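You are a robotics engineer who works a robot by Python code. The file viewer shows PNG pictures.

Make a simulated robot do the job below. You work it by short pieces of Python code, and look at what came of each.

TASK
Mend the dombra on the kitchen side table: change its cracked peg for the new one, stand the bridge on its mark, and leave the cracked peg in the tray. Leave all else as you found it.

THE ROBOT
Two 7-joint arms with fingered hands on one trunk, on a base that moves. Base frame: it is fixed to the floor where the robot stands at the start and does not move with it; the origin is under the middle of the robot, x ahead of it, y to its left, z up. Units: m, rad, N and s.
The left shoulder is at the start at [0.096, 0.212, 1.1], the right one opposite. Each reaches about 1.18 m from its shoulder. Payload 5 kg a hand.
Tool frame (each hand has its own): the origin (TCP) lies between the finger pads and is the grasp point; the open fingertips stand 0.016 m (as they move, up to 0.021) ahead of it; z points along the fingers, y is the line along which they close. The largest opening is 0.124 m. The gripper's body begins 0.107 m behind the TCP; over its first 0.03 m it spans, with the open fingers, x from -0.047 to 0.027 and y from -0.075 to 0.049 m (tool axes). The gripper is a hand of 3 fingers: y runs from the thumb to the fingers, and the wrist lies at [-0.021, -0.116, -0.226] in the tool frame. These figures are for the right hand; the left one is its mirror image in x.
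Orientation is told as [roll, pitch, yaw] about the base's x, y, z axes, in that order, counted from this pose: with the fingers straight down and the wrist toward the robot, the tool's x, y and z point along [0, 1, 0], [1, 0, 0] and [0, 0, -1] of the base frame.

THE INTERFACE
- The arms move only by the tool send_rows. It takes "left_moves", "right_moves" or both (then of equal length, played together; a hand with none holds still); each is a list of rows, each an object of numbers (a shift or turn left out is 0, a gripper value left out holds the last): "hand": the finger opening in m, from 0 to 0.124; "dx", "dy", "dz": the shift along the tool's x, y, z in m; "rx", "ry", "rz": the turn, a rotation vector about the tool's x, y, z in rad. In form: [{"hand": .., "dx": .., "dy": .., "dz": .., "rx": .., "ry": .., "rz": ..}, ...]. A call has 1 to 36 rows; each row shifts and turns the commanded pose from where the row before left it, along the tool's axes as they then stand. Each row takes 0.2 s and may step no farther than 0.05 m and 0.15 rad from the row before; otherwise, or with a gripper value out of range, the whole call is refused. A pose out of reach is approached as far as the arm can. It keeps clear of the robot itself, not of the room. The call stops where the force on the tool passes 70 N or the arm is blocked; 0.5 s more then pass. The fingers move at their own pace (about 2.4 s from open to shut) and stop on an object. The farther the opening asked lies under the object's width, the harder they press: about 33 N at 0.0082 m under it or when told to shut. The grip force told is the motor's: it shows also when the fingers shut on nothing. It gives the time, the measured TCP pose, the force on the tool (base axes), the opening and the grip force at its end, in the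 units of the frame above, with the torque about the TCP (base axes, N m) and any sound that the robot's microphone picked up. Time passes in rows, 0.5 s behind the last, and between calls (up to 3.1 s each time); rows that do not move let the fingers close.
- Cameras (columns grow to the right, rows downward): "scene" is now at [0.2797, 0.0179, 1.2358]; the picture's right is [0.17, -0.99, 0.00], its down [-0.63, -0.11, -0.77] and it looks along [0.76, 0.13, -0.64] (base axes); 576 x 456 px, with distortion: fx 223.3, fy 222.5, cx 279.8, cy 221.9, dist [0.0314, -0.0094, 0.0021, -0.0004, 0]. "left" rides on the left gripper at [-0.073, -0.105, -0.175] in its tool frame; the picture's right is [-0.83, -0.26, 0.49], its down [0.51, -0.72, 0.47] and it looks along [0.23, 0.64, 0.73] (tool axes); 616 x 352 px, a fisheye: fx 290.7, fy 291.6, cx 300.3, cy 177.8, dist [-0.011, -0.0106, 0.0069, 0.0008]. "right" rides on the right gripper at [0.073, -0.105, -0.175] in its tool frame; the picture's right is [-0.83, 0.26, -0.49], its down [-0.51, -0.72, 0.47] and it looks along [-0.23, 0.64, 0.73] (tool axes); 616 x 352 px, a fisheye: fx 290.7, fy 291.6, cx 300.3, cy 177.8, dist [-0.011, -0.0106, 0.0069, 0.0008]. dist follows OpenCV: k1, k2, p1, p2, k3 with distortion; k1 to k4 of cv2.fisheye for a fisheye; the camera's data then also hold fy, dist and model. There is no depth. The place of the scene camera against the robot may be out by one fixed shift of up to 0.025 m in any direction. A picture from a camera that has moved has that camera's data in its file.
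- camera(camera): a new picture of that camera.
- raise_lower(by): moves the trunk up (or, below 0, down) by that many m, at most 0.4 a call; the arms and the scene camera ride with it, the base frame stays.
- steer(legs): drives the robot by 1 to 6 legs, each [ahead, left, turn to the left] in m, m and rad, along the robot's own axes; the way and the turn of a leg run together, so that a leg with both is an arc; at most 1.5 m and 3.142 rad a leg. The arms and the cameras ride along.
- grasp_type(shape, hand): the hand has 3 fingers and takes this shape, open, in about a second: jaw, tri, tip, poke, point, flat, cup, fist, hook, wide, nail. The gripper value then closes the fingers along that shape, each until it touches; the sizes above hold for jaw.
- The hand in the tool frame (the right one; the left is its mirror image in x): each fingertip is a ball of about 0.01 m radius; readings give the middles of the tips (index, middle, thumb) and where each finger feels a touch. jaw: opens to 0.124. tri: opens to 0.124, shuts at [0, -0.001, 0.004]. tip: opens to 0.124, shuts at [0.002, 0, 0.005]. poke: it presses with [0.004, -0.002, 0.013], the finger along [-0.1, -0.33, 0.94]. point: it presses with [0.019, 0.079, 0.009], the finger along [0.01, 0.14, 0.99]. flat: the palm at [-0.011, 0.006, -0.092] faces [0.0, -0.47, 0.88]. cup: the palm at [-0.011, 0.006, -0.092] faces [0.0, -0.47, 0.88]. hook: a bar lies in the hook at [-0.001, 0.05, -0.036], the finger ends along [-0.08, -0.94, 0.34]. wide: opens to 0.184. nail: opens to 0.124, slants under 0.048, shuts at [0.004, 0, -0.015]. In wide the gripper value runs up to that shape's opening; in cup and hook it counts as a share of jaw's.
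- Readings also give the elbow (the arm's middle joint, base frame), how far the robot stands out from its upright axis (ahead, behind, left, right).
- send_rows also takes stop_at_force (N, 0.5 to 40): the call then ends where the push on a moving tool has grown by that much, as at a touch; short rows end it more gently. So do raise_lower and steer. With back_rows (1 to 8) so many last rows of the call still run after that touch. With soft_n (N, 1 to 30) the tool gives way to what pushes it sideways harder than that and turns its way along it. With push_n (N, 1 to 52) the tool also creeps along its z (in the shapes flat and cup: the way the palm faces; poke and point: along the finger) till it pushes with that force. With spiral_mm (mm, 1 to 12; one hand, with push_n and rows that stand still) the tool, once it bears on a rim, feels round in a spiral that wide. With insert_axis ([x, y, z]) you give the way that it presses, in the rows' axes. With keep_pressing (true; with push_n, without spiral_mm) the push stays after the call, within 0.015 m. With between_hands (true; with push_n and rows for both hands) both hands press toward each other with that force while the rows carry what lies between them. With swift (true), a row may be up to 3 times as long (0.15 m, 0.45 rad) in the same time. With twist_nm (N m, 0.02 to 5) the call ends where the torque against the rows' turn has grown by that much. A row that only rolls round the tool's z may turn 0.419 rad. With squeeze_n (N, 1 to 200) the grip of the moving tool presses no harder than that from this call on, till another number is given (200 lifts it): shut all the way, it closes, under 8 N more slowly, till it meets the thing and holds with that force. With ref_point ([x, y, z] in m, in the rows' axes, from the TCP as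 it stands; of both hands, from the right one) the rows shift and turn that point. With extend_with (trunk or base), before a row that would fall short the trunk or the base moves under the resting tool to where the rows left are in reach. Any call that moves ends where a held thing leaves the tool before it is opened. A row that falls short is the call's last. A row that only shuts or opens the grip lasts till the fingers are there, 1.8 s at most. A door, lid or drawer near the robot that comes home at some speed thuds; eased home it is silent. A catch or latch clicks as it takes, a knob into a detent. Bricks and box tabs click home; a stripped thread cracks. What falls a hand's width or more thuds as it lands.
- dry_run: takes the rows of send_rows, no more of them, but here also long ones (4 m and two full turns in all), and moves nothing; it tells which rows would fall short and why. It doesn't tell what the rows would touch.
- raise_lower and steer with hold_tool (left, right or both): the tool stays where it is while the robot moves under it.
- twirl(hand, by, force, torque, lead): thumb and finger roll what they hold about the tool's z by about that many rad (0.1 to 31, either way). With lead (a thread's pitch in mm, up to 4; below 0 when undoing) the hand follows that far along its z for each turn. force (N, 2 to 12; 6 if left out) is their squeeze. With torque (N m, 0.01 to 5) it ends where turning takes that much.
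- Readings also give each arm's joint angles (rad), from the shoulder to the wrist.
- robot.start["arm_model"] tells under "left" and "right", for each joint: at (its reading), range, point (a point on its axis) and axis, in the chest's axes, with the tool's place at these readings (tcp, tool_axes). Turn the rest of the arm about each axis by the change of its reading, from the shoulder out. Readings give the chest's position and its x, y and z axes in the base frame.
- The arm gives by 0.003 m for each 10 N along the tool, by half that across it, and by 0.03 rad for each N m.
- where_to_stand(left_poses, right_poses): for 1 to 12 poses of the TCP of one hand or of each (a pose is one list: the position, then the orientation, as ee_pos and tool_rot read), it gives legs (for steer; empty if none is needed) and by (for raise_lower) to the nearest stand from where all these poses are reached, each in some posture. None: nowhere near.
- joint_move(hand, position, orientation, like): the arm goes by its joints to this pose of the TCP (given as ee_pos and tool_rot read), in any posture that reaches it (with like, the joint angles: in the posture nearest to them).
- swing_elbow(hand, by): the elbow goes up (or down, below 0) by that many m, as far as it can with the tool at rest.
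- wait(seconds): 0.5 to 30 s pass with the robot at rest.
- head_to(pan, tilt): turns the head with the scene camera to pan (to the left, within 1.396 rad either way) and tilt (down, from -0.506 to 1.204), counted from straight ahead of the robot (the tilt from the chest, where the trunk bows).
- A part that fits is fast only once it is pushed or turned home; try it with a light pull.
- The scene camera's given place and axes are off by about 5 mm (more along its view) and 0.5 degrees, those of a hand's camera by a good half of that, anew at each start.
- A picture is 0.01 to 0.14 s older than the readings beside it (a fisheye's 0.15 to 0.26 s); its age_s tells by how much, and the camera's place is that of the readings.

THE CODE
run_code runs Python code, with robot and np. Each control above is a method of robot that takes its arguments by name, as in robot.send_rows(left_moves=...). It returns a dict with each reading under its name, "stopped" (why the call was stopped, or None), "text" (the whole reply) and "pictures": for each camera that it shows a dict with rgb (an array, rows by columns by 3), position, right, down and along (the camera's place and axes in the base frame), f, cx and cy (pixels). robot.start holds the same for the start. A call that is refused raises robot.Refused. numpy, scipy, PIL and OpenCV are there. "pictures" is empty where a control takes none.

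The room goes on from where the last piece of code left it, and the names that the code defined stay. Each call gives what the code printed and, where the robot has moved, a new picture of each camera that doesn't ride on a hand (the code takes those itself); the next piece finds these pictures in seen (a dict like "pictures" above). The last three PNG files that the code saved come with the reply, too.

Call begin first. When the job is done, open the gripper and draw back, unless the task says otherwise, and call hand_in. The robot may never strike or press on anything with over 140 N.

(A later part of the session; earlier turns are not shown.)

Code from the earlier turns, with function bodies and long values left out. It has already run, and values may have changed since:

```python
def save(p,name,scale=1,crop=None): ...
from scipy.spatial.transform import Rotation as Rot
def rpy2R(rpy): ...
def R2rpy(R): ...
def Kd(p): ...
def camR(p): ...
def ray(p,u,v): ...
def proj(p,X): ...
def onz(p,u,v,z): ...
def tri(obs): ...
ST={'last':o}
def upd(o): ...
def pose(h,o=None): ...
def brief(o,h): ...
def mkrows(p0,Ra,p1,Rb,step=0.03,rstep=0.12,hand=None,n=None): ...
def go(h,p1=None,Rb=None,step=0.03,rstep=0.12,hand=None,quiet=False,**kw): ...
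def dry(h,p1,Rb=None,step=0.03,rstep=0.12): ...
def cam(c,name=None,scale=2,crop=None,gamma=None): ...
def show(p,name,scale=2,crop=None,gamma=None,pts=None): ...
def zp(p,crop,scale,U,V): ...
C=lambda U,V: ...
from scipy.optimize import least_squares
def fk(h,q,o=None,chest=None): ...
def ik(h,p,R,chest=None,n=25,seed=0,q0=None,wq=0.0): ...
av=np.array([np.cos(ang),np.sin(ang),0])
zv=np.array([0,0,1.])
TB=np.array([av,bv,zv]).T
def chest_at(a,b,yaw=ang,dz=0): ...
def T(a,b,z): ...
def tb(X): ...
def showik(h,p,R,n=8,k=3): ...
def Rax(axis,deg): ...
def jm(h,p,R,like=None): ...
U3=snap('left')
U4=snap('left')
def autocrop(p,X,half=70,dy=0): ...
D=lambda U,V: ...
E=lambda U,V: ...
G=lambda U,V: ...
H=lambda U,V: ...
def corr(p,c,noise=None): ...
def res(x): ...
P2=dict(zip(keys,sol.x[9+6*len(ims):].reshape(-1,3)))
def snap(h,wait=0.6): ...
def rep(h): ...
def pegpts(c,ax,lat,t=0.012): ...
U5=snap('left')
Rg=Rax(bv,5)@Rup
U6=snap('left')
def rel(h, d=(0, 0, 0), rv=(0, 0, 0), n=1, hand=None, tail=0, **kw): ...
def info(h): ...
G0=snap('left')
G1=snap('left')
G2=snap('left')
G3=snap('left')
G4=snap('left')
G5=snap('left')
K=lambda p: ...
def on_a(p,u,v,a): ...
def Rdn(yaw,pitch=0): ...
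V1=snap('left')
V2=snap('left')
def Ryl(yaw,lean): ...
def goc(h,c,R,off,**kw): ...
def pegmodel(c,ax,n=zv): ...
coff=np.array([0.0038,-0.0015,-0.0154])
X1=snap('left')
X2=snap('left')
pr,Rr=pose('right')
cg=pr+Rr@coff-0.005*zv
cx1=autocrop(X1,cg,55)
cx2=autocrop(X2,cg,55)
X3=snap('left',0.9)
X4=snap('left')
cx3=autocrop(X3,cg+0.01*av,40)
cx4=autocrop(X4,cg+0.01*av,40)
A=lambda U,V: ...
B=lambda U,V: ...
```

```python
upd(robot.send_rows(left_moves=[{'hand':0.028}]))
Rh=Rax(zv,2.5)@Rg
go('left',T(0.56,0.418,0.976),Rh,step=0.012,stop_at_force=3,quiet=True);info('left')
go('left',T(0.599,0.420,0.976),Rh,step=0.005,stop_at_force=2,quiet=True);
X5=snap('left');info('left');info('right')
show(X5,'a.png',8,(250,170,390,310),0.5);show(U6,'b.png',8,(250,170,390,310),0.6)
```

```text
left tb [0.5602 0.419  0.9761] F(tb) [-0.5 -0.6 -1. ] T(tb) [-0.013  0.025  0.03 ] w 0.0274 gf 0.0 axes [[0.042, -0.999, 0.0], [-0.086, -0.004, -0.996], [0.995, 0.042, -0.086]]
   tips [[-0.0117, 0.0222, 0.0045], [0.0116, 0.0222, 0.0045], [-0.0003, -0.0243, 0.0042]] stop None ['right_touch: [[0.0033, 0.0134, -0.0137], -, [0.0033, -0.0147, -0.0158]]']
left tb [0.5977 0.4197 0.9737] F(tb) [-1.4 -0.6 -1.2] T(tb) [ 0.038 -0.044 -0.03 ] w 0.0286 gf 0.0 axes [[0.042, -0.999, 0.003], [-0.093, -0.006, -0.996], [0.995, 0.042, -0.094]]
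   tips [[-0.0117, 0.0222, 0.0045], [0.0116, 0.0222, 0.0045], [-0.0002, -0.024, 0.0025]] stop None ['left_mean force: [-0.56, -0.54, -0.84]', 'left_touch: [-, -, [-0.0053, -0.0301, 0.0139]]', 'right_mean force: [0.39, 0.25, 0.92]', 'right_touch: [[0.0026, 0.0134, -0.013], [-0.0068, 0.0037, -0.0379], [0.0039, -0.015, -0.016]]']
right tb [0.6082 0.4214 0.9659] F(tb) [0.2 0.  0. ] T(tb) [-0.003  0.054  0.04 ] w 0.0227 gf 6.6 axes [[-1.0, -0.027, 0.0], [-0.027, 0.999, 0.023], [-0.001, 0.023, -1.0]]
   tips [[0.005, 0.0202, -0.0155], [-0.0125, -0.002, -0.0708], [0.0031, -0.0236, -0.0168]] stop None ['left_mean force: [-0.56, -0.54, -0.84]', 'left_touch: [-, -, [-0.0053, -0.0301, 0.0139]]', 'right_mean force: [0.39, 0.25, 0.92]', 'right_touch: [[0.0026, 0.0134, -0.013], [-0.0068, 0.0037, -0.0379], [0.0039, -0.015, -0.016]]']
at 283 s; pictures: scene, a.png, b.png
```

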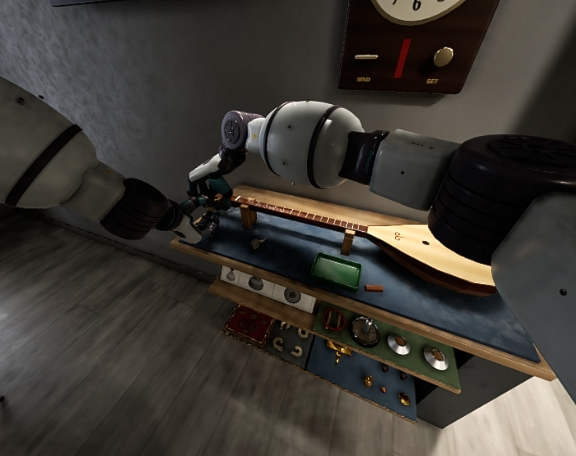

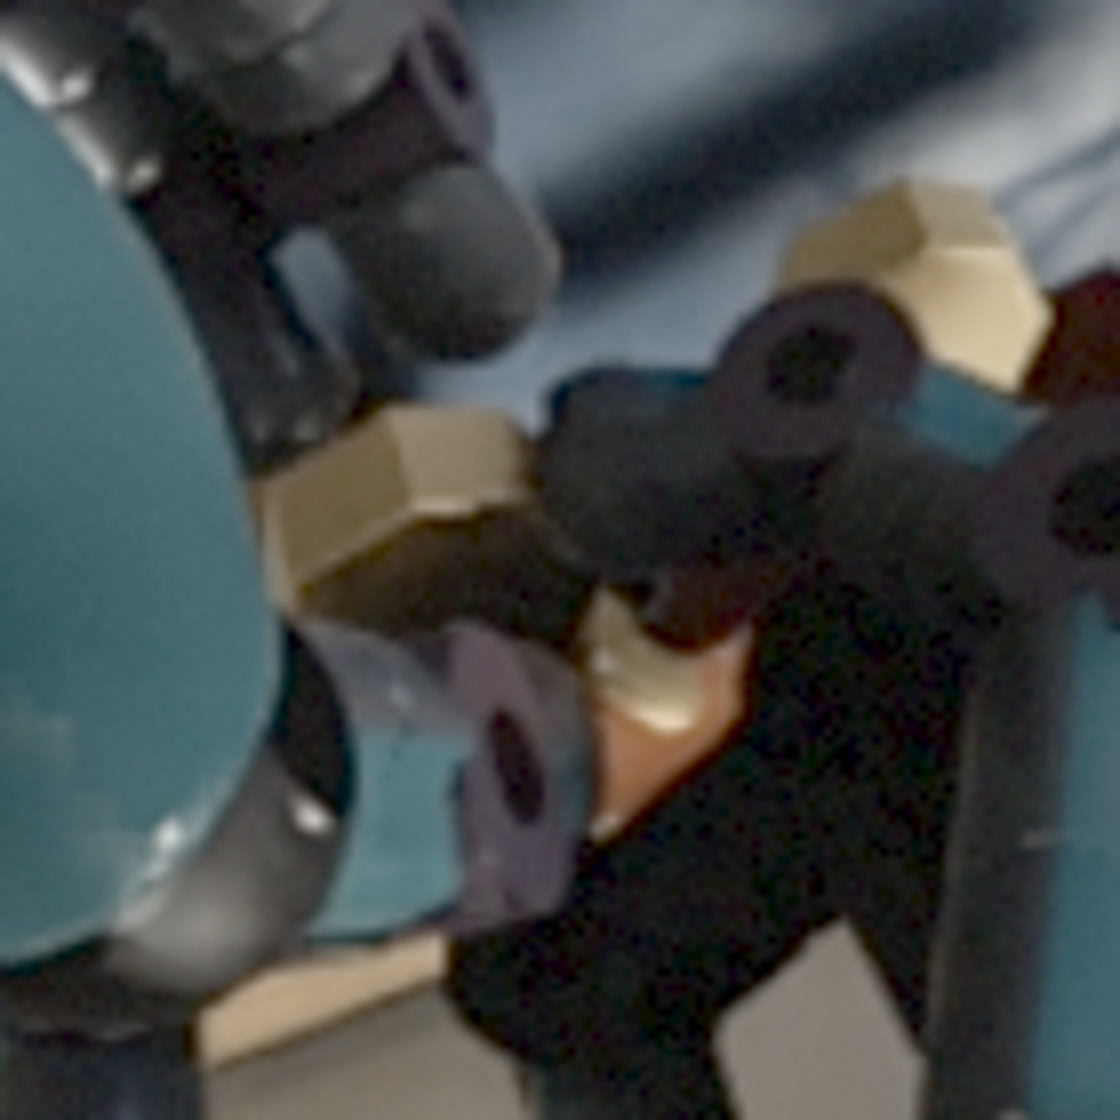

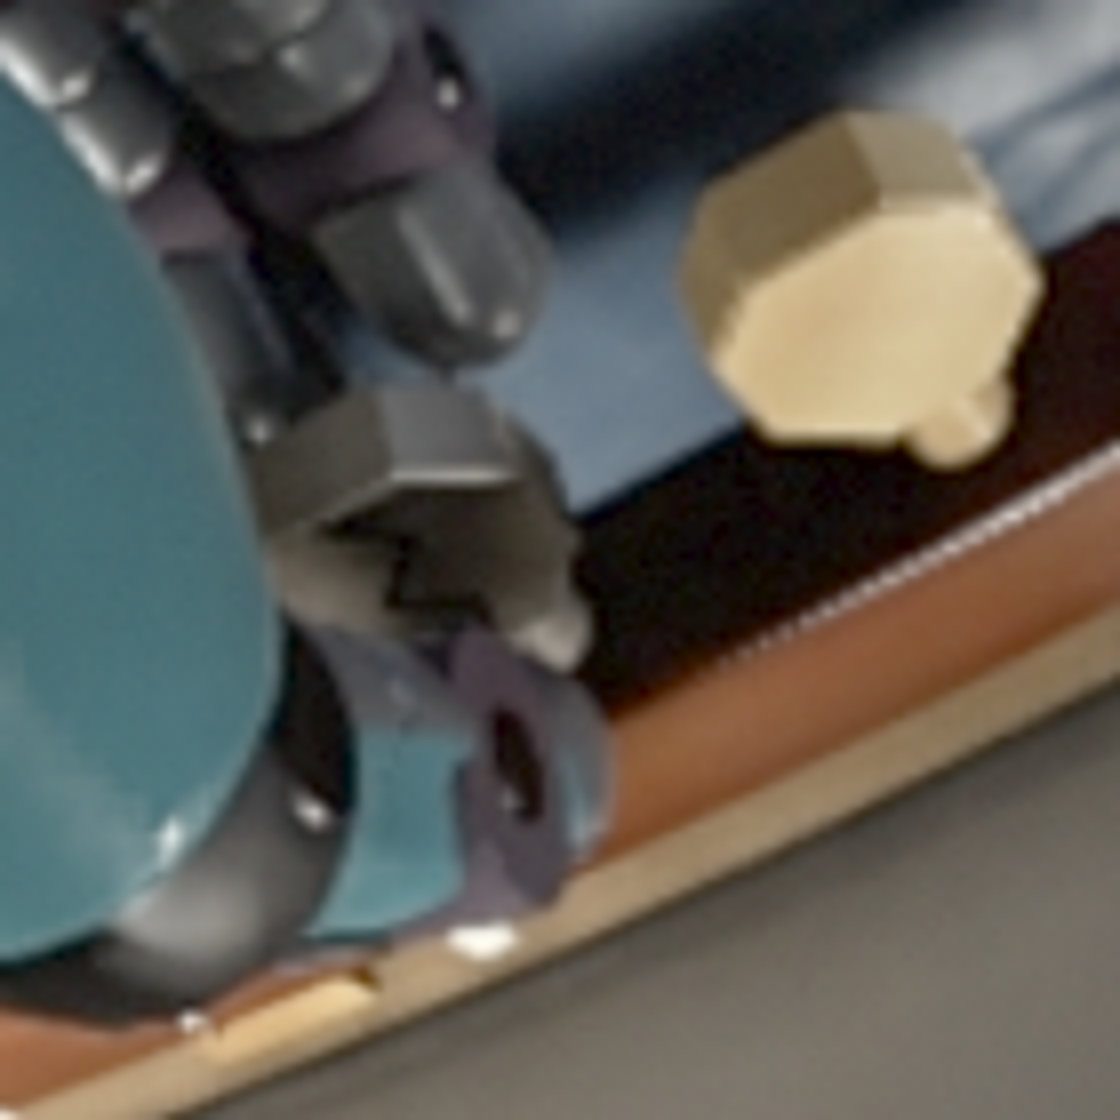

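```python
def toolcam(ps):
    pos=np.mean([p['tool'][1].T@(p['position']-p['tool'][0]) for p in ps],0)
    R=Rot.from_matrix([p['tool'][1].T@camR(p) for p in ps]).mean().as_matrix()
    q={k:ps[0][k] for k in ('f','fy','cx','cy','dist','model')}; q['position']=pos;q['right'],q['down'],q['along']=R.T; return q
TL=toolcam([U3,U4,U5,U6,G0,G1,G2,G3,G4,G5,V1,V2,X1,X2,X3,X4,X5]);print(TL['position'])
M=dict(rtl=(-.0153,.007,.0057),rbl=(-.0153,.007,-.0057),rtr=(-.0153,-.007,.0057),rbr=(-.0153,-.007,-.0057),stl=(-.007,.0141,.0057),sbl=(-.007,.0141,-.0057),tip=(.046,0,0),ftl=(.007,.0141,.0057))
RgT=Rg.T@TB  # table axes in tool frame at the reference grasp
def fitpeg(obs,prior,sig):
    def f(x):
        R=Rot.from_rotvec(x[3:]).as_matrix();r=[]
        for k,(U,V) in obs.items():
            r+=list((proj(TL,RgT@(x[:3]+R@np.array(M[k])))[0]-np.array([250+U/8-.5,170+V/8-.5]))/0.7)
        return np.r_[r,(x-prior)/sig]
    s=least_squares(f,prior);print('pos',s.x[:3],'rot deg',np.degrees(s.x[3:]).round(1),'tip',s.x[:3]+Rot.from_rotvec(s.x[3:]).as_matrix()@np.array(M['tip']),'res',np.abs(s.fun[:-6]).max().round(1));return s.x
xr=fitpeg(dict(rtl=(395,478),rbl=(375,380),stl=(505,478),sbl=(475,385),tip=(608,697)),np.array([0.004,0,0,0,0,0]),np.array([.002,.002,.001,.03,.03,.03]))
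xn=fitpeg(dict(rtl=(418,515),rbl=(392,408),rtr=(300,600),rbr=(272,490),sbl=(495,410),tip=(676,697)),np.array([0.006,0,0.002,0,0,0]),np.array([.002,.003,.003,.1,.1,.1]))
```

```text
[-0.0714 -0.1055 -0.1724]
pos [ 0.0038 -0.001  -0.0004] rot deg [-0.1  0.1 -1.5] tip [ 0.0498 -0.0022 -0.0006] res 1.5
pos [0.007  0.0007 0.0024] rot deg [-2.   1.1  4.1] tip [0.0528 0.004  0.0014] res 1.2
at 283 s; pictures: none, as the robot has not moved
```

```python
upd(robot.send_rows(left_moves=[{'hand':0.02},{}]));info('left')
rel('left',(0.0015,0.0008,0.0022),rv=(0,0,np.radians(4.5)),n=5,tail=2,stop_at_force=3);
X6=snap('left');info('left')
show(X6,'a.png',8,(250,170,390,310),0.5)
```

```text
left tb [0.5979 0.4199 0.9738] F(tb) [ 0.1 -0.3 -0.3] T(tb) [ 0.028  0.022 -0.01 ] w 0.0212 gf 0.0 axes [[0.042, -0.999, 0.003], [-0.092, -0.006, -0.996], [0.995, 0.042, -0.093]]
   tips [[-0.0124, 0.0202, 0.0054], [0.0116, 0.0201, 0.0046], [0.0, -0.022, 0.0025]] stop None ['left_mean force: [0.01, -0.09, 0.07]', 'right_mean force: [0.06, 0.0, 0.0]', 'right_touch: [[0.0043, 0.014, -0.0147], -, [0.0037, -0.0151, -0.0153]]']
left tb [0.6014 0.4206 0.9769] F(tb) [-0.9 -1.3 -1.6] T(tb) [ 0.016 -0.016 -0.04 ] w 0.0209 gf 0.0 axes [[0.117, -0.993, 0.003], [-0.094, -0.014, -0.996], [0.989, 0.116, -0.095]]
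   tips [[-0.0124, 0.0202, 0.0054], [0.0116, 0.0201, 0.0046], [0.0004, -0.0204, 0.0029]] stop None ['left_mean force: [-1.13, -1.19, -1.92]', 'left_touch: [-, -, [-0.0047, -0.0284, 0.0116]]', 'right_mean force: [0.65, 1.01, 1.75]', 'right_touch: [[0.0036, 0.0133, -0.0141], [-0.0071, 0.0066, -0.0373], [0.0038, -0.0149, -0.016]]']
at 287 s; pictures: scene, a.png
```

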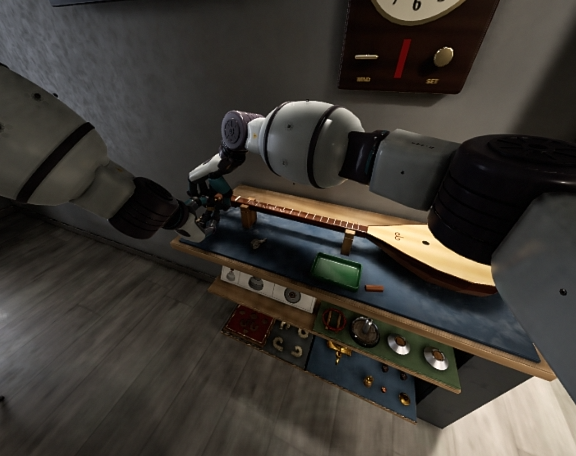

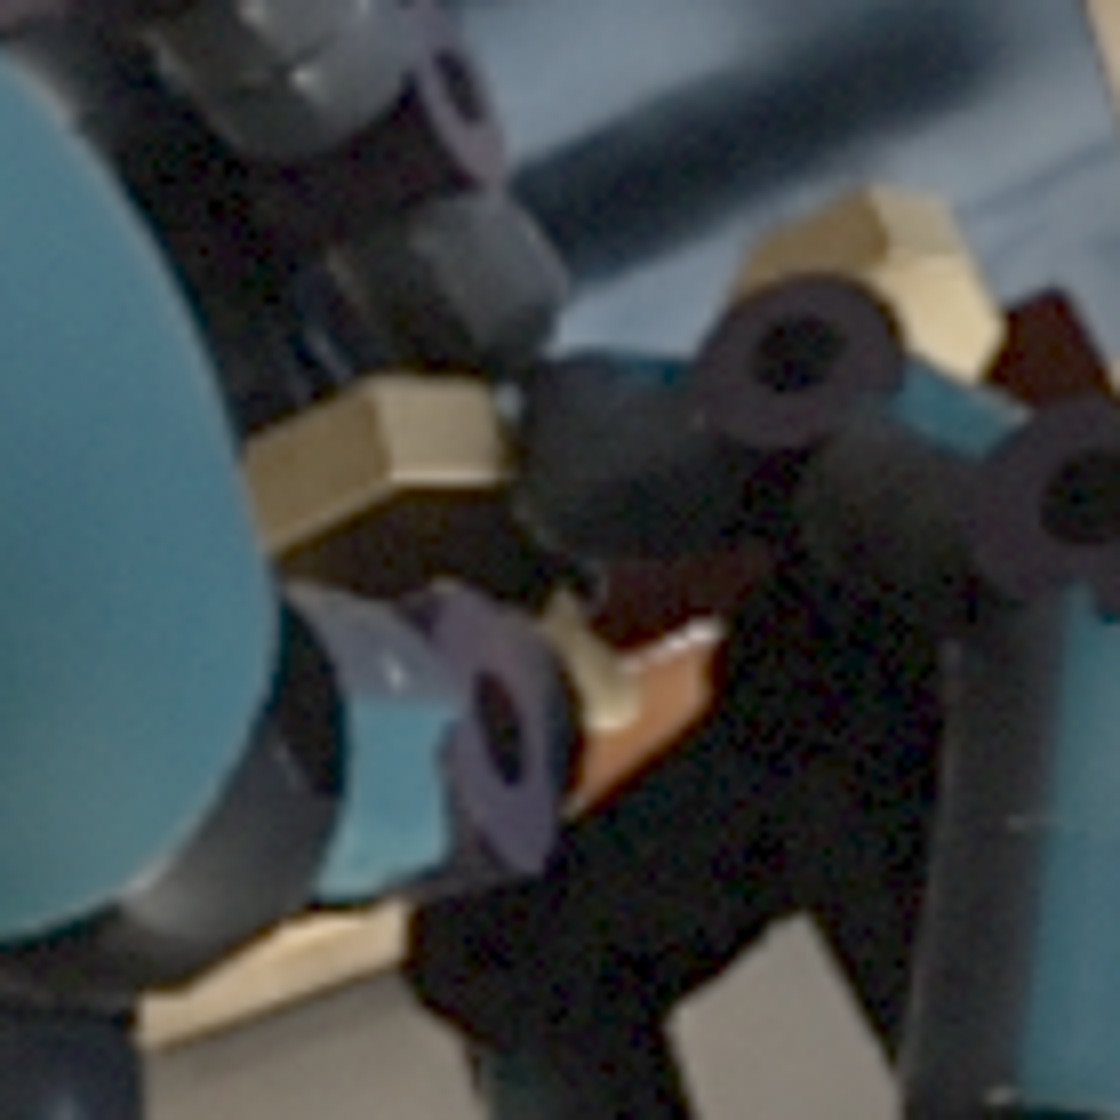

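```python
upd(robot.send_rows(left_moves=[{'hand':0.0},{},{},{},{},{}],squeeze_n=7));info('left');info('right')
upd(robot.send_rows(left_moves=[{'hand':0.0},{},{}],squeeze_n=11));info('left')
X7=snap('left');show(X7,'a.png',8,(250,170,390,310),0.5)
```

```text
left tb [0.6018 0.4209 0.9771] F(tb) [ 0.5  0.6 -0.4] T(tb) [ 0.047  0.016 -0.02 ] w 0.0104 gf 7.2 axes [[0.118, -0.993, 0.002], [-0.094, -0.014, -0.996], [0.989, 0.117, -0.095]]
   tips [[-0.0117, 0.0132, 0.0046], [0.0128, 0.0139, 0.005], [-0.0004, -0.0136, 0.0032]] stop None ['left_mean force: [0.02, -0.17, -0.34]', 'left_touch: [[-0.0135, 0.0058, 0.0036], [0.0133, 0.0063, 0.003], [-0.0001, -0.0066, 0.0034]]', 'right_mean force: [-0.01, 0.13, 1.19]', 'right_touch: [[0.0031, 0.0127, -0.0131], -, [0.004, -0.0152, -0.0149]]']
right tb [0.608  0.4213 0.966 ] F(tb) [ 0.7 -1.1  2.1] T(tb) [-0.003 -0.009  0.01 ] w 0.0227 gf 7.1 axes [[-1.0, -0.027, -0.001], [-0.027, 0.999, 0.023], [0.0, 0.023, -1.0]]
   tips [[0.005, 0.0202, -0.0155], [-0.0125, -0.002, -0.0708], [0.0045, -0.0237, -0.0162]] stop None ['left_mean force: [0.02, -0.17, -0.34]', 'left_touch: [[-0.0135, 0.0058, 0.0036], [0.0133, 0.0063, 0.003], [-0.0001, -0.0066, 0.0034]]', 'right_mean force: [-0.01, 0.13, 1.19]', 'right_touch: [[0.0031, 0.0127, -0.0131], -, [0.004, -0.0152, -0.0149]]']
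left tb [0.6018 0.4208 0.9771] F(tb) [0.4 0.2 0.5] T(tb) [-0.035  0.022  0.01 ] w 0.0093 gf 10.5 axes [[0.115, -0.993, 0.003], [-0.092, -0.013, -0.996], [0.989, 0.114, -0.093]]
   tips [[-0.0117, 0.0132, 0.0046], [0.0128, 0.014, 0.0051], [-0.0004, -0.0136, 0.0032]] stop None ['left_mean force: [0.13, 0.67, 0.02]', 'left_touch: [[-0.0132, 0.006, 0.0039], [0.0127, 0.0068, 0.0039], [0.0004, -0.0052, 0.0033]]', 'right_mean force: [-0.11, -0.05, 1.3]', 'right_touch: [[0.0041, 0.0129, -0.0133], -, [0.0037, -0.0156, -0.0147]]']
at 291 s; pictures: scene, a.png
```

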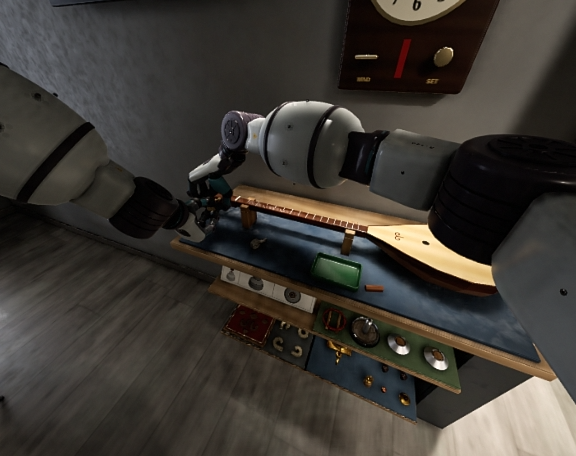

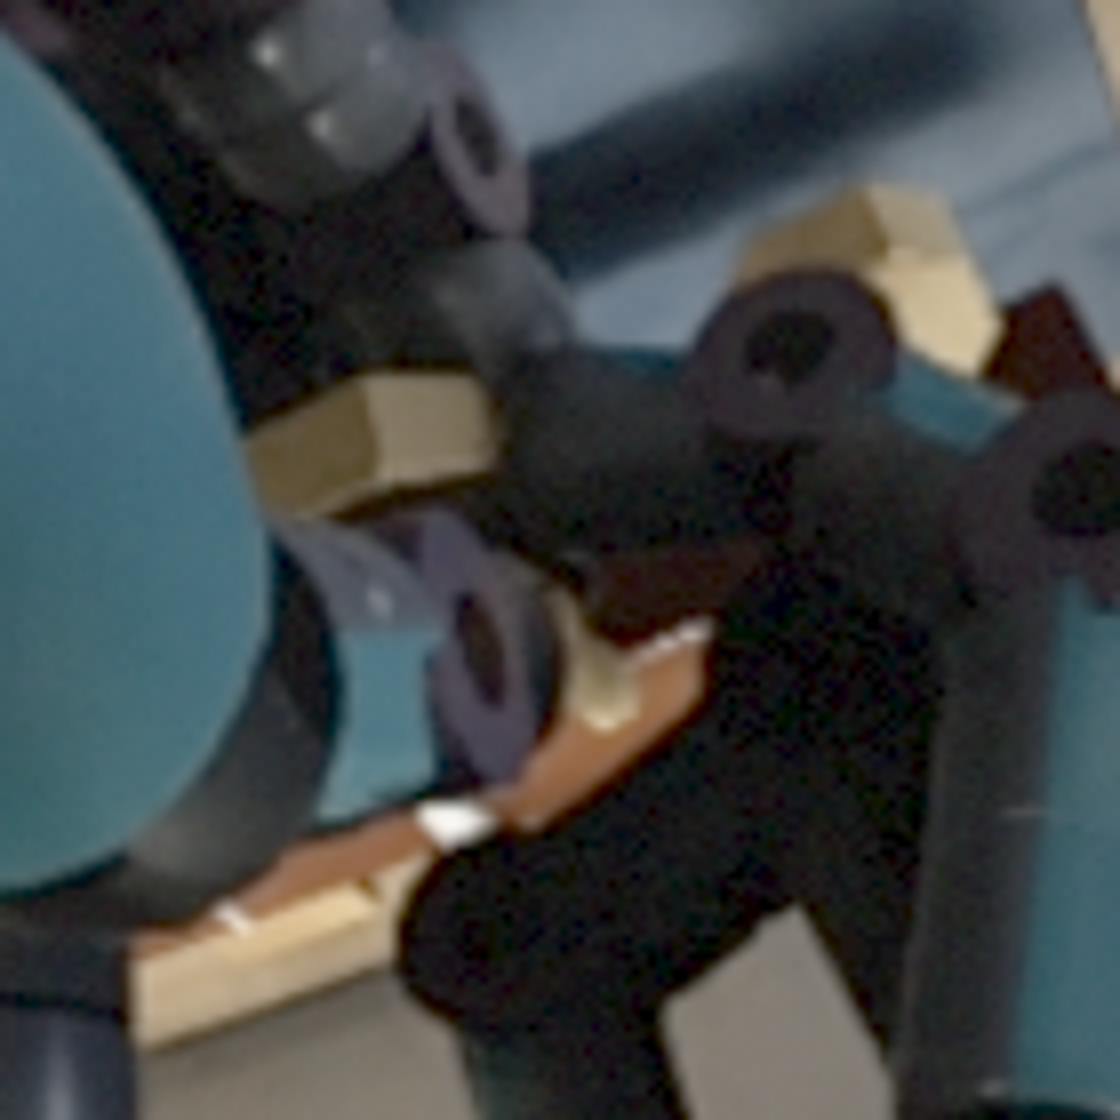

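```python
upd(robot.send_rows(right_moves=[{'hand':0.037},{}]));info('right');info('left')
rel('right',(0.004,0,0.015),n=5,stop_at_force=3);info('right')
rel('right',(0.0,0,0.06),n=6,stop_at_force=4);info('right');info('left')
X8=snap('left');show(X8,'a.png',8,(250,170,390,310),0.6)
```

```text
right tb [0.6084 0.4212 0.9663] F(tb) [ 1.1 -0.6  1.8] T(tb) [0.019 0.025 0.02 ] w 0.0372 gf 0.1 axes [[-1.0, -0.027, 0.0], [-0.027, 0.999, 0.024], [-0.001, 0.024, -1.0]]
   tips [[0.0041, 0.0286, -0.0156], [-0.0127, -0.0034, -0.0571], [0.0029, -0.0288, -0.0156]] stop None ['left_mean force: [-0.14, 0.04, 0.18]', 'left_touch: [[-0.0124, 0.0068, 0.0043], [0.0134, 0.0058, 0.0038], [-0.0013, -0.0083, 0.0068]]', 'right_mean force: [0.12, -0.03, 1.07]', 'right_touch: [-, [-0.0065, 0.0063, -0.0303], -]']
left tb [0.6012 0.421  0.9768] F(tb) [-1.5  1.1  0. ] T(tb) [-0.016 -0.047  0.01 ] w 0.0092 gf 10.5 axes [[0.118, -0.993, 0.004], [-0.094, -0.015, -0.996], [0.989, 0.117, -0.095]]
   tips [[-0.0117, 0.0132, 0.0046], [0.0133, 0.0142, 0.0049], [-0.0004, -0.0136, 0.0032]] stop None ['left_mean force: [-0.14, 0.04, 0.18]', 'left_touch: [[-0.0124, 0.0068, 0.0043], [0.0134, 0.0058, 0.0038], [-0.0013, -0.0083, 0.0068]]', 'right_mean force: [0.12, -0.03, 1.07]', 'right_touch: [-, [-0.0065, 0.0063, -0.0303], -]']
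right tb [0.6118 0.4224 0.9794] F(tb) [-0.1 -0.5 -0.3] T(tb) [ 0.    -0.032  0.   ] w 0.0369 gf 0.0 axes [[-1.0, -0.027, -0.001], [-0.027, 0.999, 0.023], [0.0, 0.023, -1.0]]
   tips [[0.0041, 0.0286, -0.0156], [-0.0128, -0.0038, -0.0565], [0.0029, -0.0288, -0.0156]] stop None ['left_touch: [[-0.0123, 0.0064, 0.0044], [0.0139, 0.0058, 0.0034], [-0.0003, -0.0058, 0.0041]]']
right tb [0.6125 0.4219 1.0399] F(tb) [-0.1 -0.4  0. ] T(tb) [ 0.028 -0.009 -0.01 ] w 0.0369 gf 0.0 axes [[-1.0, -0.027, -0.001], [-0.027, 0.999, 0.023], [0.0, 0.023, -1.0]]
   tips [[0.0041, 0.0286, -0.0156], [-0.0128, -0.0038, -0.0565], [0.0029, -0.0288, -0.0156]] stop None ['left_touch: [[-0.0119, 0.0055, 0.0045], [0.0122, 0.0061, 0.0044], [0.0007, -0.0057, 0.0044]]']
left tb [0.6017 0.4209 0.9774] F(tb) [ 0.6 -0.5 -0.1] T(tb) [ 0.006 -0.013  0.01 ] w 0.0092 gf 11.0 axes [[0.118, -0.993, 0.003], [-0.093, -0.014, -0.996], [0.989, 0.117, -0.094]]
   tips [[-0.0117, 0.0132, 0.0046], [0.0133, 0.0142, 0.0049], [-0.0004, -0.0136, 0.0032]] stop None ['left_touch: [[-0.0119, 0.0055, 0.0045], [0.0122, 0.0061, 0.0044], [0.0007, -0.0057, 0.0044]]']
at 297 s; pictures: scene, a.png
```

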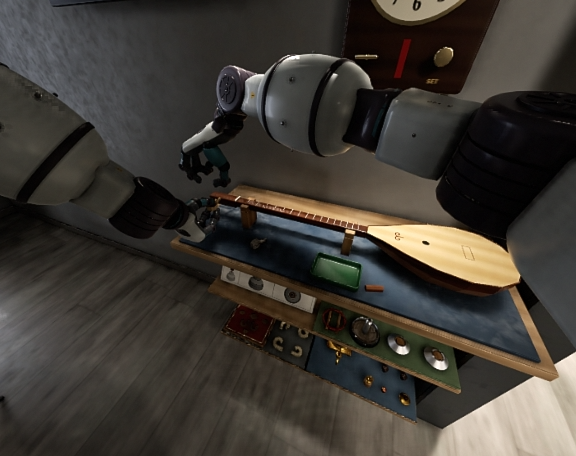

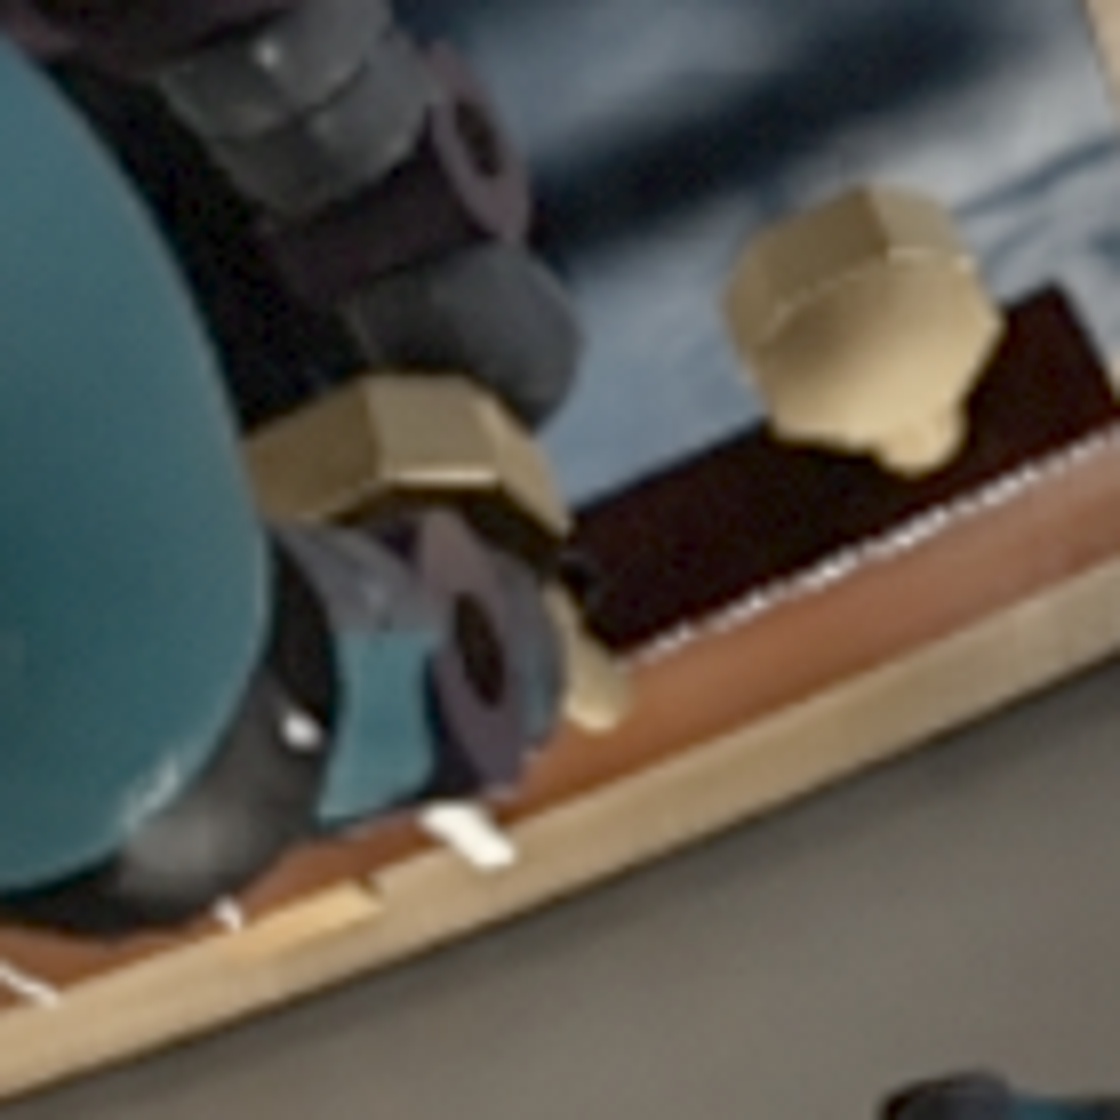

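```python
go('right',T(0.66,0.25,1.06),Rdn(80),quiet=True)
go('left',T(0.606,0.4185,0.946),Rg,step=0.008,rstep=0.04,stop_at_force=3,quiet=True)
go('left',T(0.6177,0.4185,0.946),Rg,step=0.004,stop_at_force=2,quiet=True)
Y1=snap('left');info('left');print(ST['last']['left_joint angles'])
show(Y1,'a.png',16,(305,230,365,290),0.45);show(G4,'b.png',16,(305,230,365,290),0.45);show(G3,'c.png',16,(305,230,365,290),0.45)
```

```text
left tb [0.6172 0.4171 0.9468] F(tb) [-0.6  0.5  0.8] T(tb) [0.041 0.029 0.01 ] w 0.0097 gf 11.0 axes [[0.004, -1.0, -0.0], [-0.087, -0.0, -0.996], [0.996, 0.004, -0.087]]
   tips [[-0.0128, 0.0122, 0.0041], [0.0115, 0.0123, 0.0042], [0.0002, -0.0143, 0.0028]] stop None ['left_mean force: [0.04, -0.05, -0.28]', 'left_touch: [[-0.0119, 0.0057, 0.0038], [0.0121, 0.0059, 0.004], [0.0008, -0.0073, 0.004]]', 'right_mean force: [-0.01, 0.49, 0.02]']
[-0.042, 2.229, -0.037, 2.269, 0.162, -0.611, -1.038]
at 302 s; pictures: scene, a.png, b.png, c.png
```

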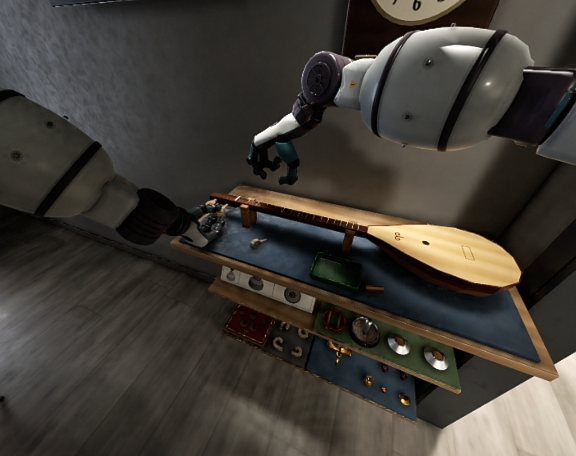

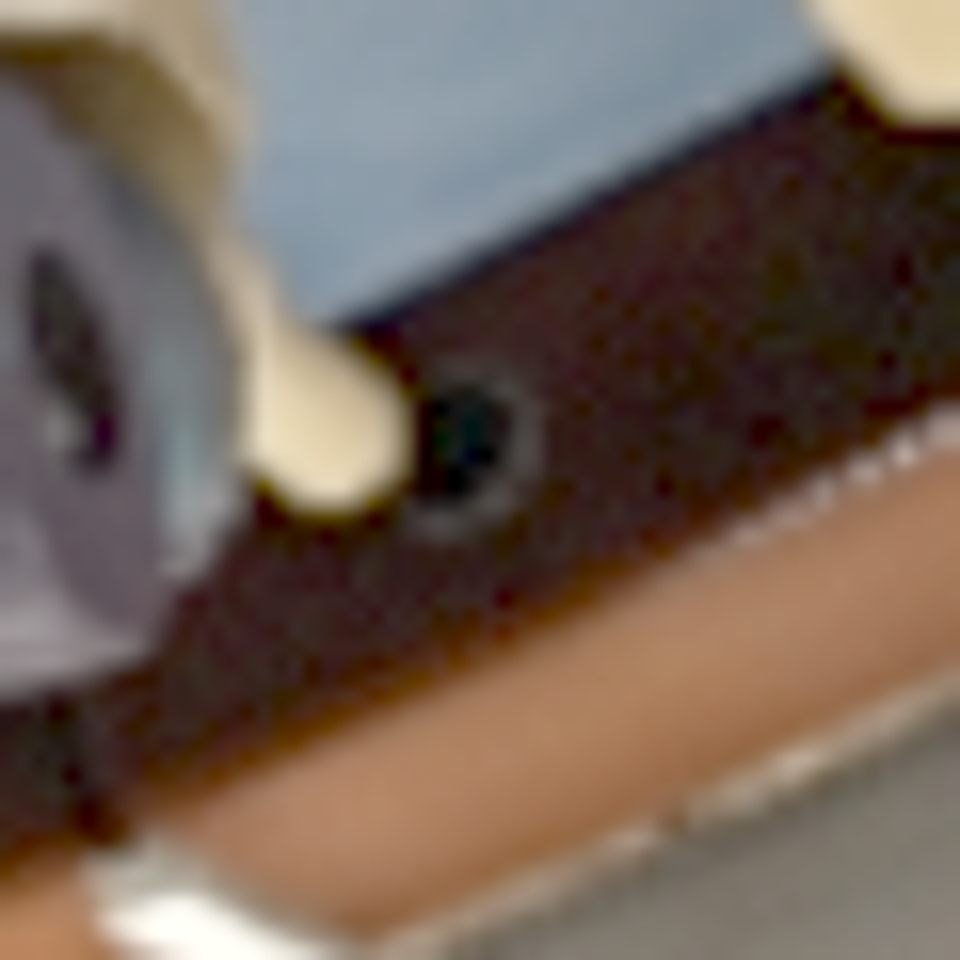

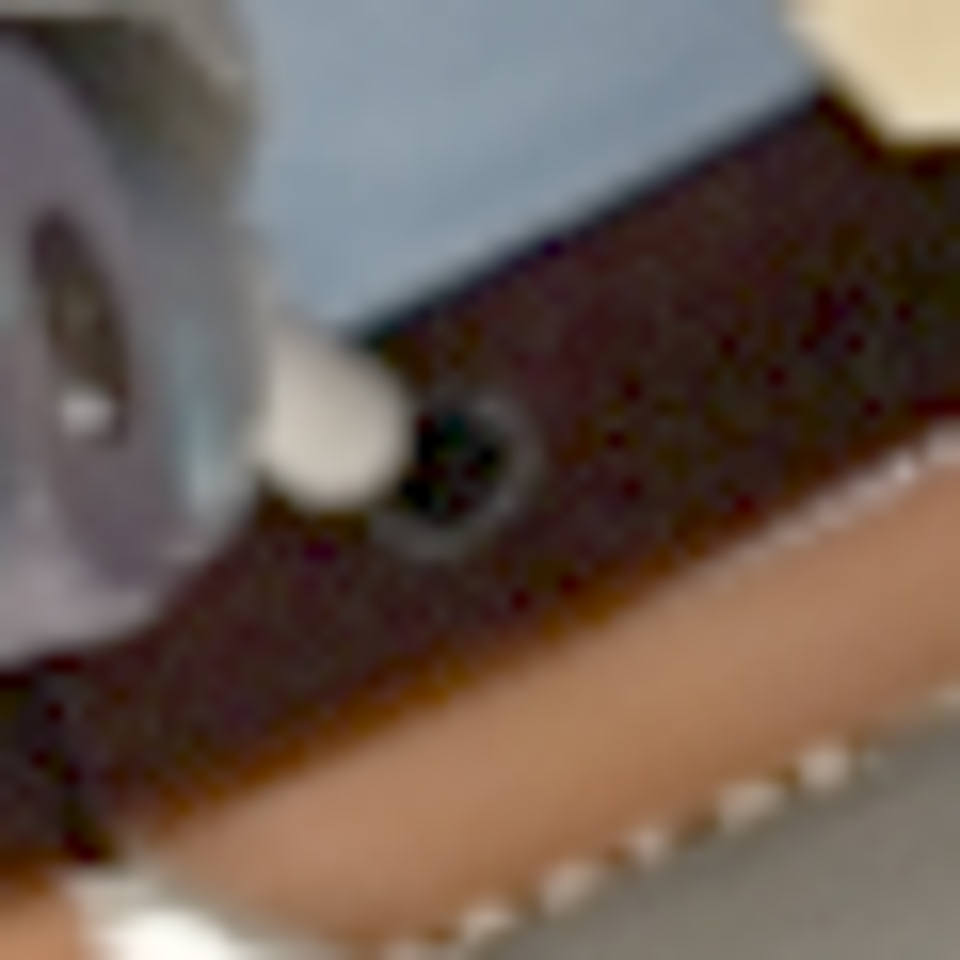

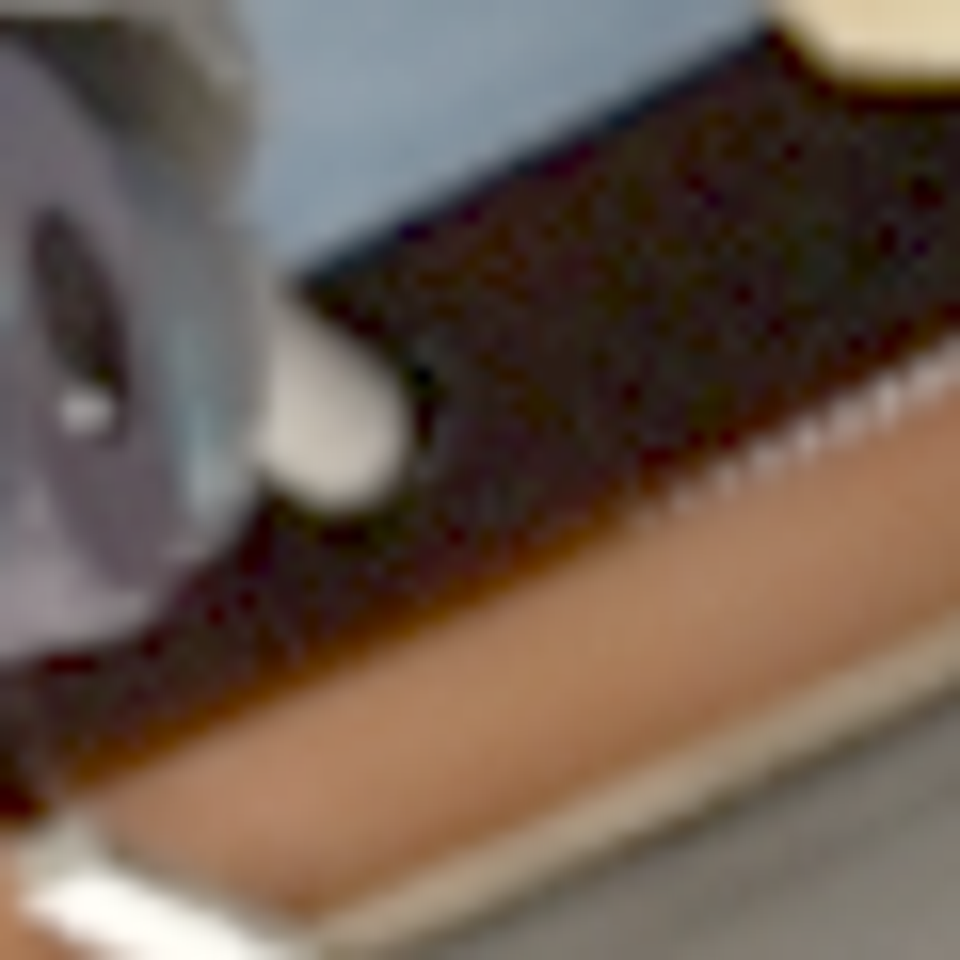

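```python
rel('left',(0.0035,0.0013,-0.0007),n=3,tail=2,stop_at_force=3)
Y2=snap('left');info('left');show(Y2,'a.png',16,(305,230,365,290),0.45)
rel('left',(0.010,0,0),n=10,stop_at_force=3);info('left')
Y3=snap('left');info('left');show(Y3,'b.png',16,(305,230,365,290),0.45)
```

```text
left tb [0.6204 0.419  0.9459] F(tb) [ 0.2 -0.3  0.9] T(tb) [-0.013 -0.006  0.04 ] w 0.0097 gf 11.0 axes [[0.004, -1.0, 0.0], [-0.087, -0.0, -0.996], [0.996, 0.004, -0.087]]
   tips [[-0.0126, 0.013, 0.0045], [0.0115, 0.0123, 0.0042], [0.0002, -0.0143, 0.0028]] stop None ['left_mean force: [0.06, -0.22, -0.16]', 'left_touch: [[-0.0127, 0.0052, 0.0042], [0.0114, 0.006, 0.0044], [-0.0009, -0.0064, 0.0038]]', 'right_mean force: [-0.26, 0.18, -0.14]']
left tb [0.6303 0.4183 0.9459] F(tb) [-0.8  0.4 -0.4] T(tb) [-0.016 -0.016  0.02 ] w 0.0097 gf 10.8 axes [[0.002, -1.0, 0.0], [-0.087, -0.0, -0.996], [0.996, 0.002, -0.087]]
   tips [[-0.0112, 0.0125, 0.0043], [0.0115, 0.0123, 0.0042], [0.0002, -0.0143, 0.0028]] stop None ['left_touch: [[-0.012, 0.004, 0.0042], [0.0123, 0.0058, 0.0036], [0.0004, -0.0068, 0.0032]]']
left tb [0.6304 0.4183 0.9459] F(tb) [-0.7 -0.3 -0.3] T(tb) [ 0.022 -0.028  0.   ] w 0.0093 gf 11.5 axes [[0.003, -1.0, 0.0], [-0.087, -0.0, -0.996], [0.996, 0.003, -0.087]]
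   tips [[-0.0121, 0.0128, 0.0045], [0.0115, 0.0123, 0.0042], [0.0002, -0.0143, 0.0028]] stop None ['left_mean force: [0.04, -0.12, 0.12]', 'left_touch: [[-0.0114, 0.0048, 0.0037], [0.0122, 0.0042, 0.0046], [-0.0001, -0.0067, 0.0029]]', 'right_mean force: [0.14, 0.03, 0.22]']
at 307 s; pictures: scene, a.png, b.png
```

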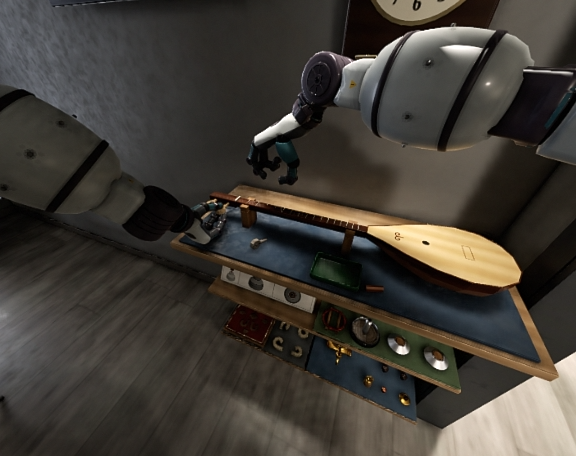

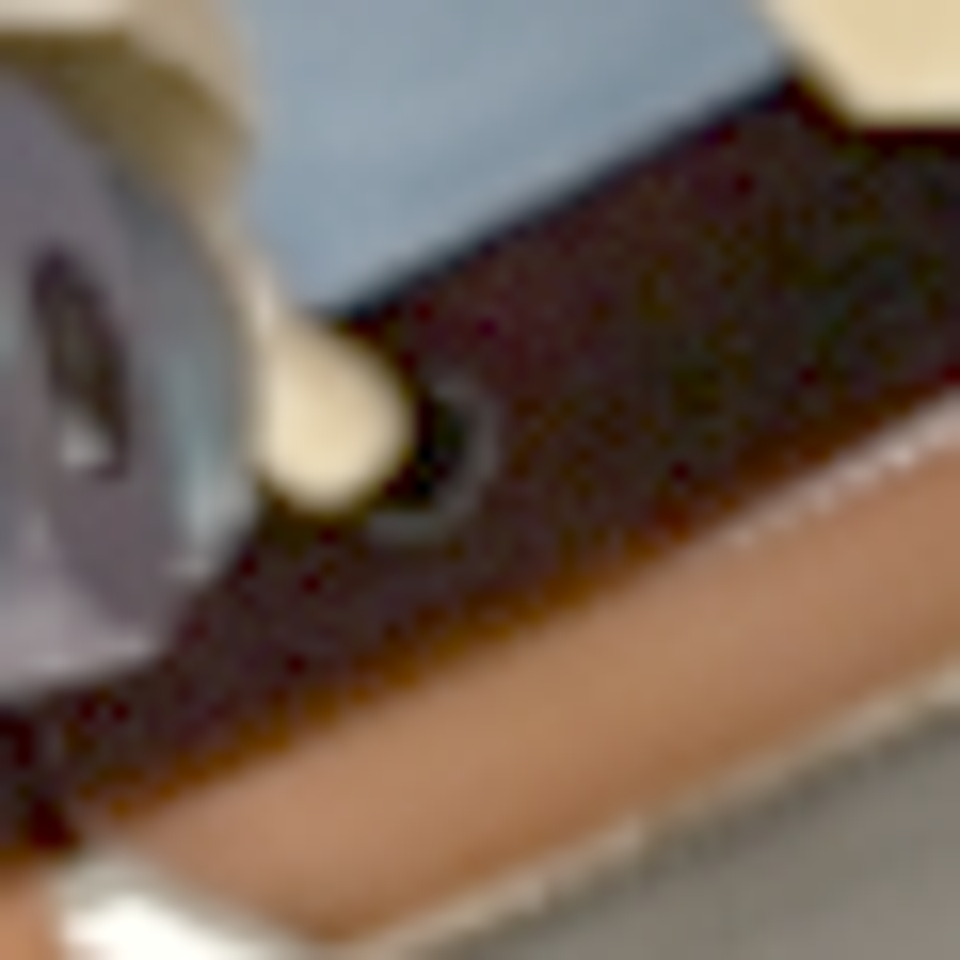

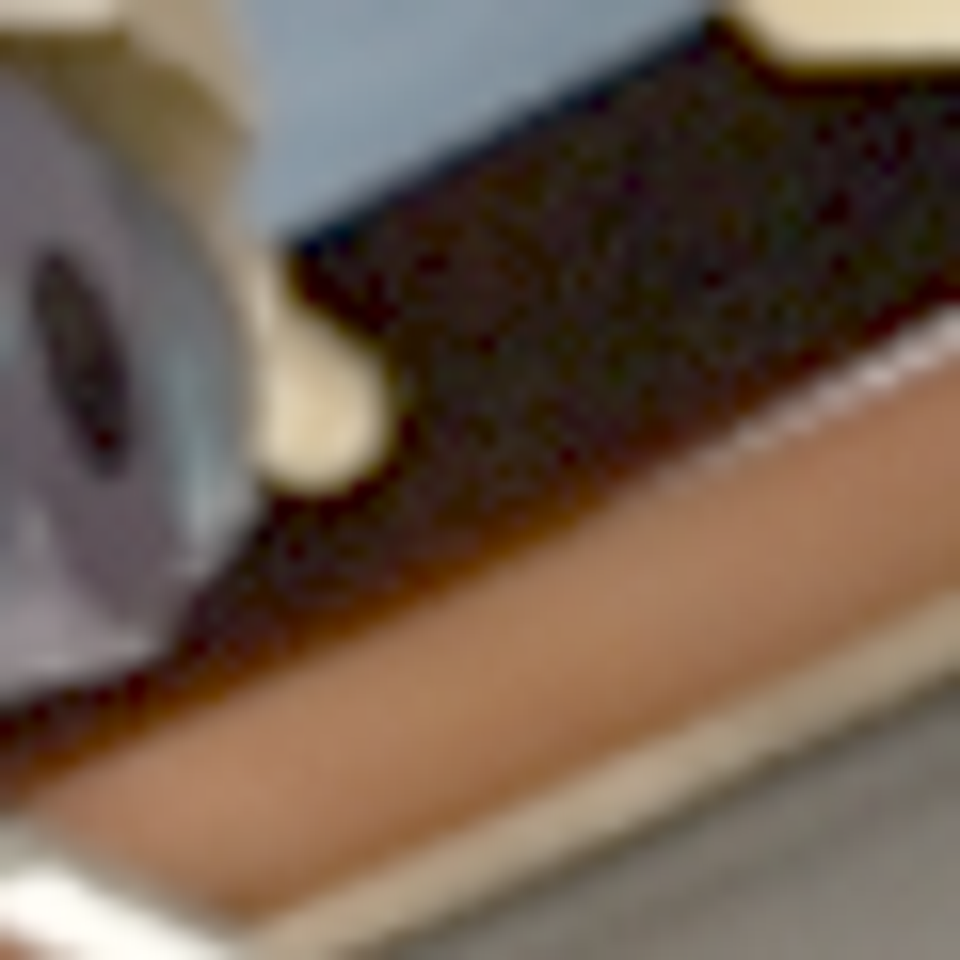

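```python
rel('left',(0.018,0,0),n=18,stop_at_force=4);info('left')
upd(robot.send_rows(left_moves=[{'hand':0.0},{},{}],squeeze_n=22));info('left')
Y4=snap('left');show(Y4,'a.png',8,(250,170,390,310),0.6)
```

```text
left tb [0.6422 0.4174 0.9459] F(tb) [-1.6  0.4  0.6] T(tb) [0.022 0.035 0.   ] w 0.0105 gf 11.4 axes [[0.003, -1.0, 0.0], [-0.087, -0.0, -0.996], [0.996, 0.003, -0.087]]
   tips [[-0.0121, 0.0128, 0.0045], [0.0115, 0.0123, 0.0042], [-0.001, -0.0155, 0.0026]] stop stopped in row 15 (left hand): the force on the tool changed by as much as was asked; the commanded pose now lies on the row's line, as far along as the tool got ['left_touch: [[-0.0118, 0.0061, 0.0041], [0.0119, 0.0044, 0.0048], [0.0, -0.0062, 0.0034]]', "stopped in row 15 (left hand): the force on the tool changed by as much as was asked; the commanded pose now lies on the row's line, as far along as the tool got"]
left tb [0.6423 0.4174 0.9461] F(tb) [-0.3  0.5  0.2] T(tb) [ 0.009 -0.003  0.05 ] w 0.0095 gf 22.2 axes [[0.002, -1.0, 0.0], [-0.087, -0.0, -0.996], [0.996, 0.002, -0.087]]
   tips [[-0.0121, 0.0128, 0.0045], [0.0101, 0.0131, 0.004], [0.0003, -0.0138, 0.003]] stop None ['left_mean force: [-0.79, 0.06, -0.28]', 'left_touch: [[-0.0116, 0.0069, 0.0043], [0.0106, 0.0055, 0.0039], [-0.0005, -0.0059, 0.0023]]', 'right_mean force: [-0.44, 0.15, 0.03]']
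at 312 s; pictures: scene, a.png
```

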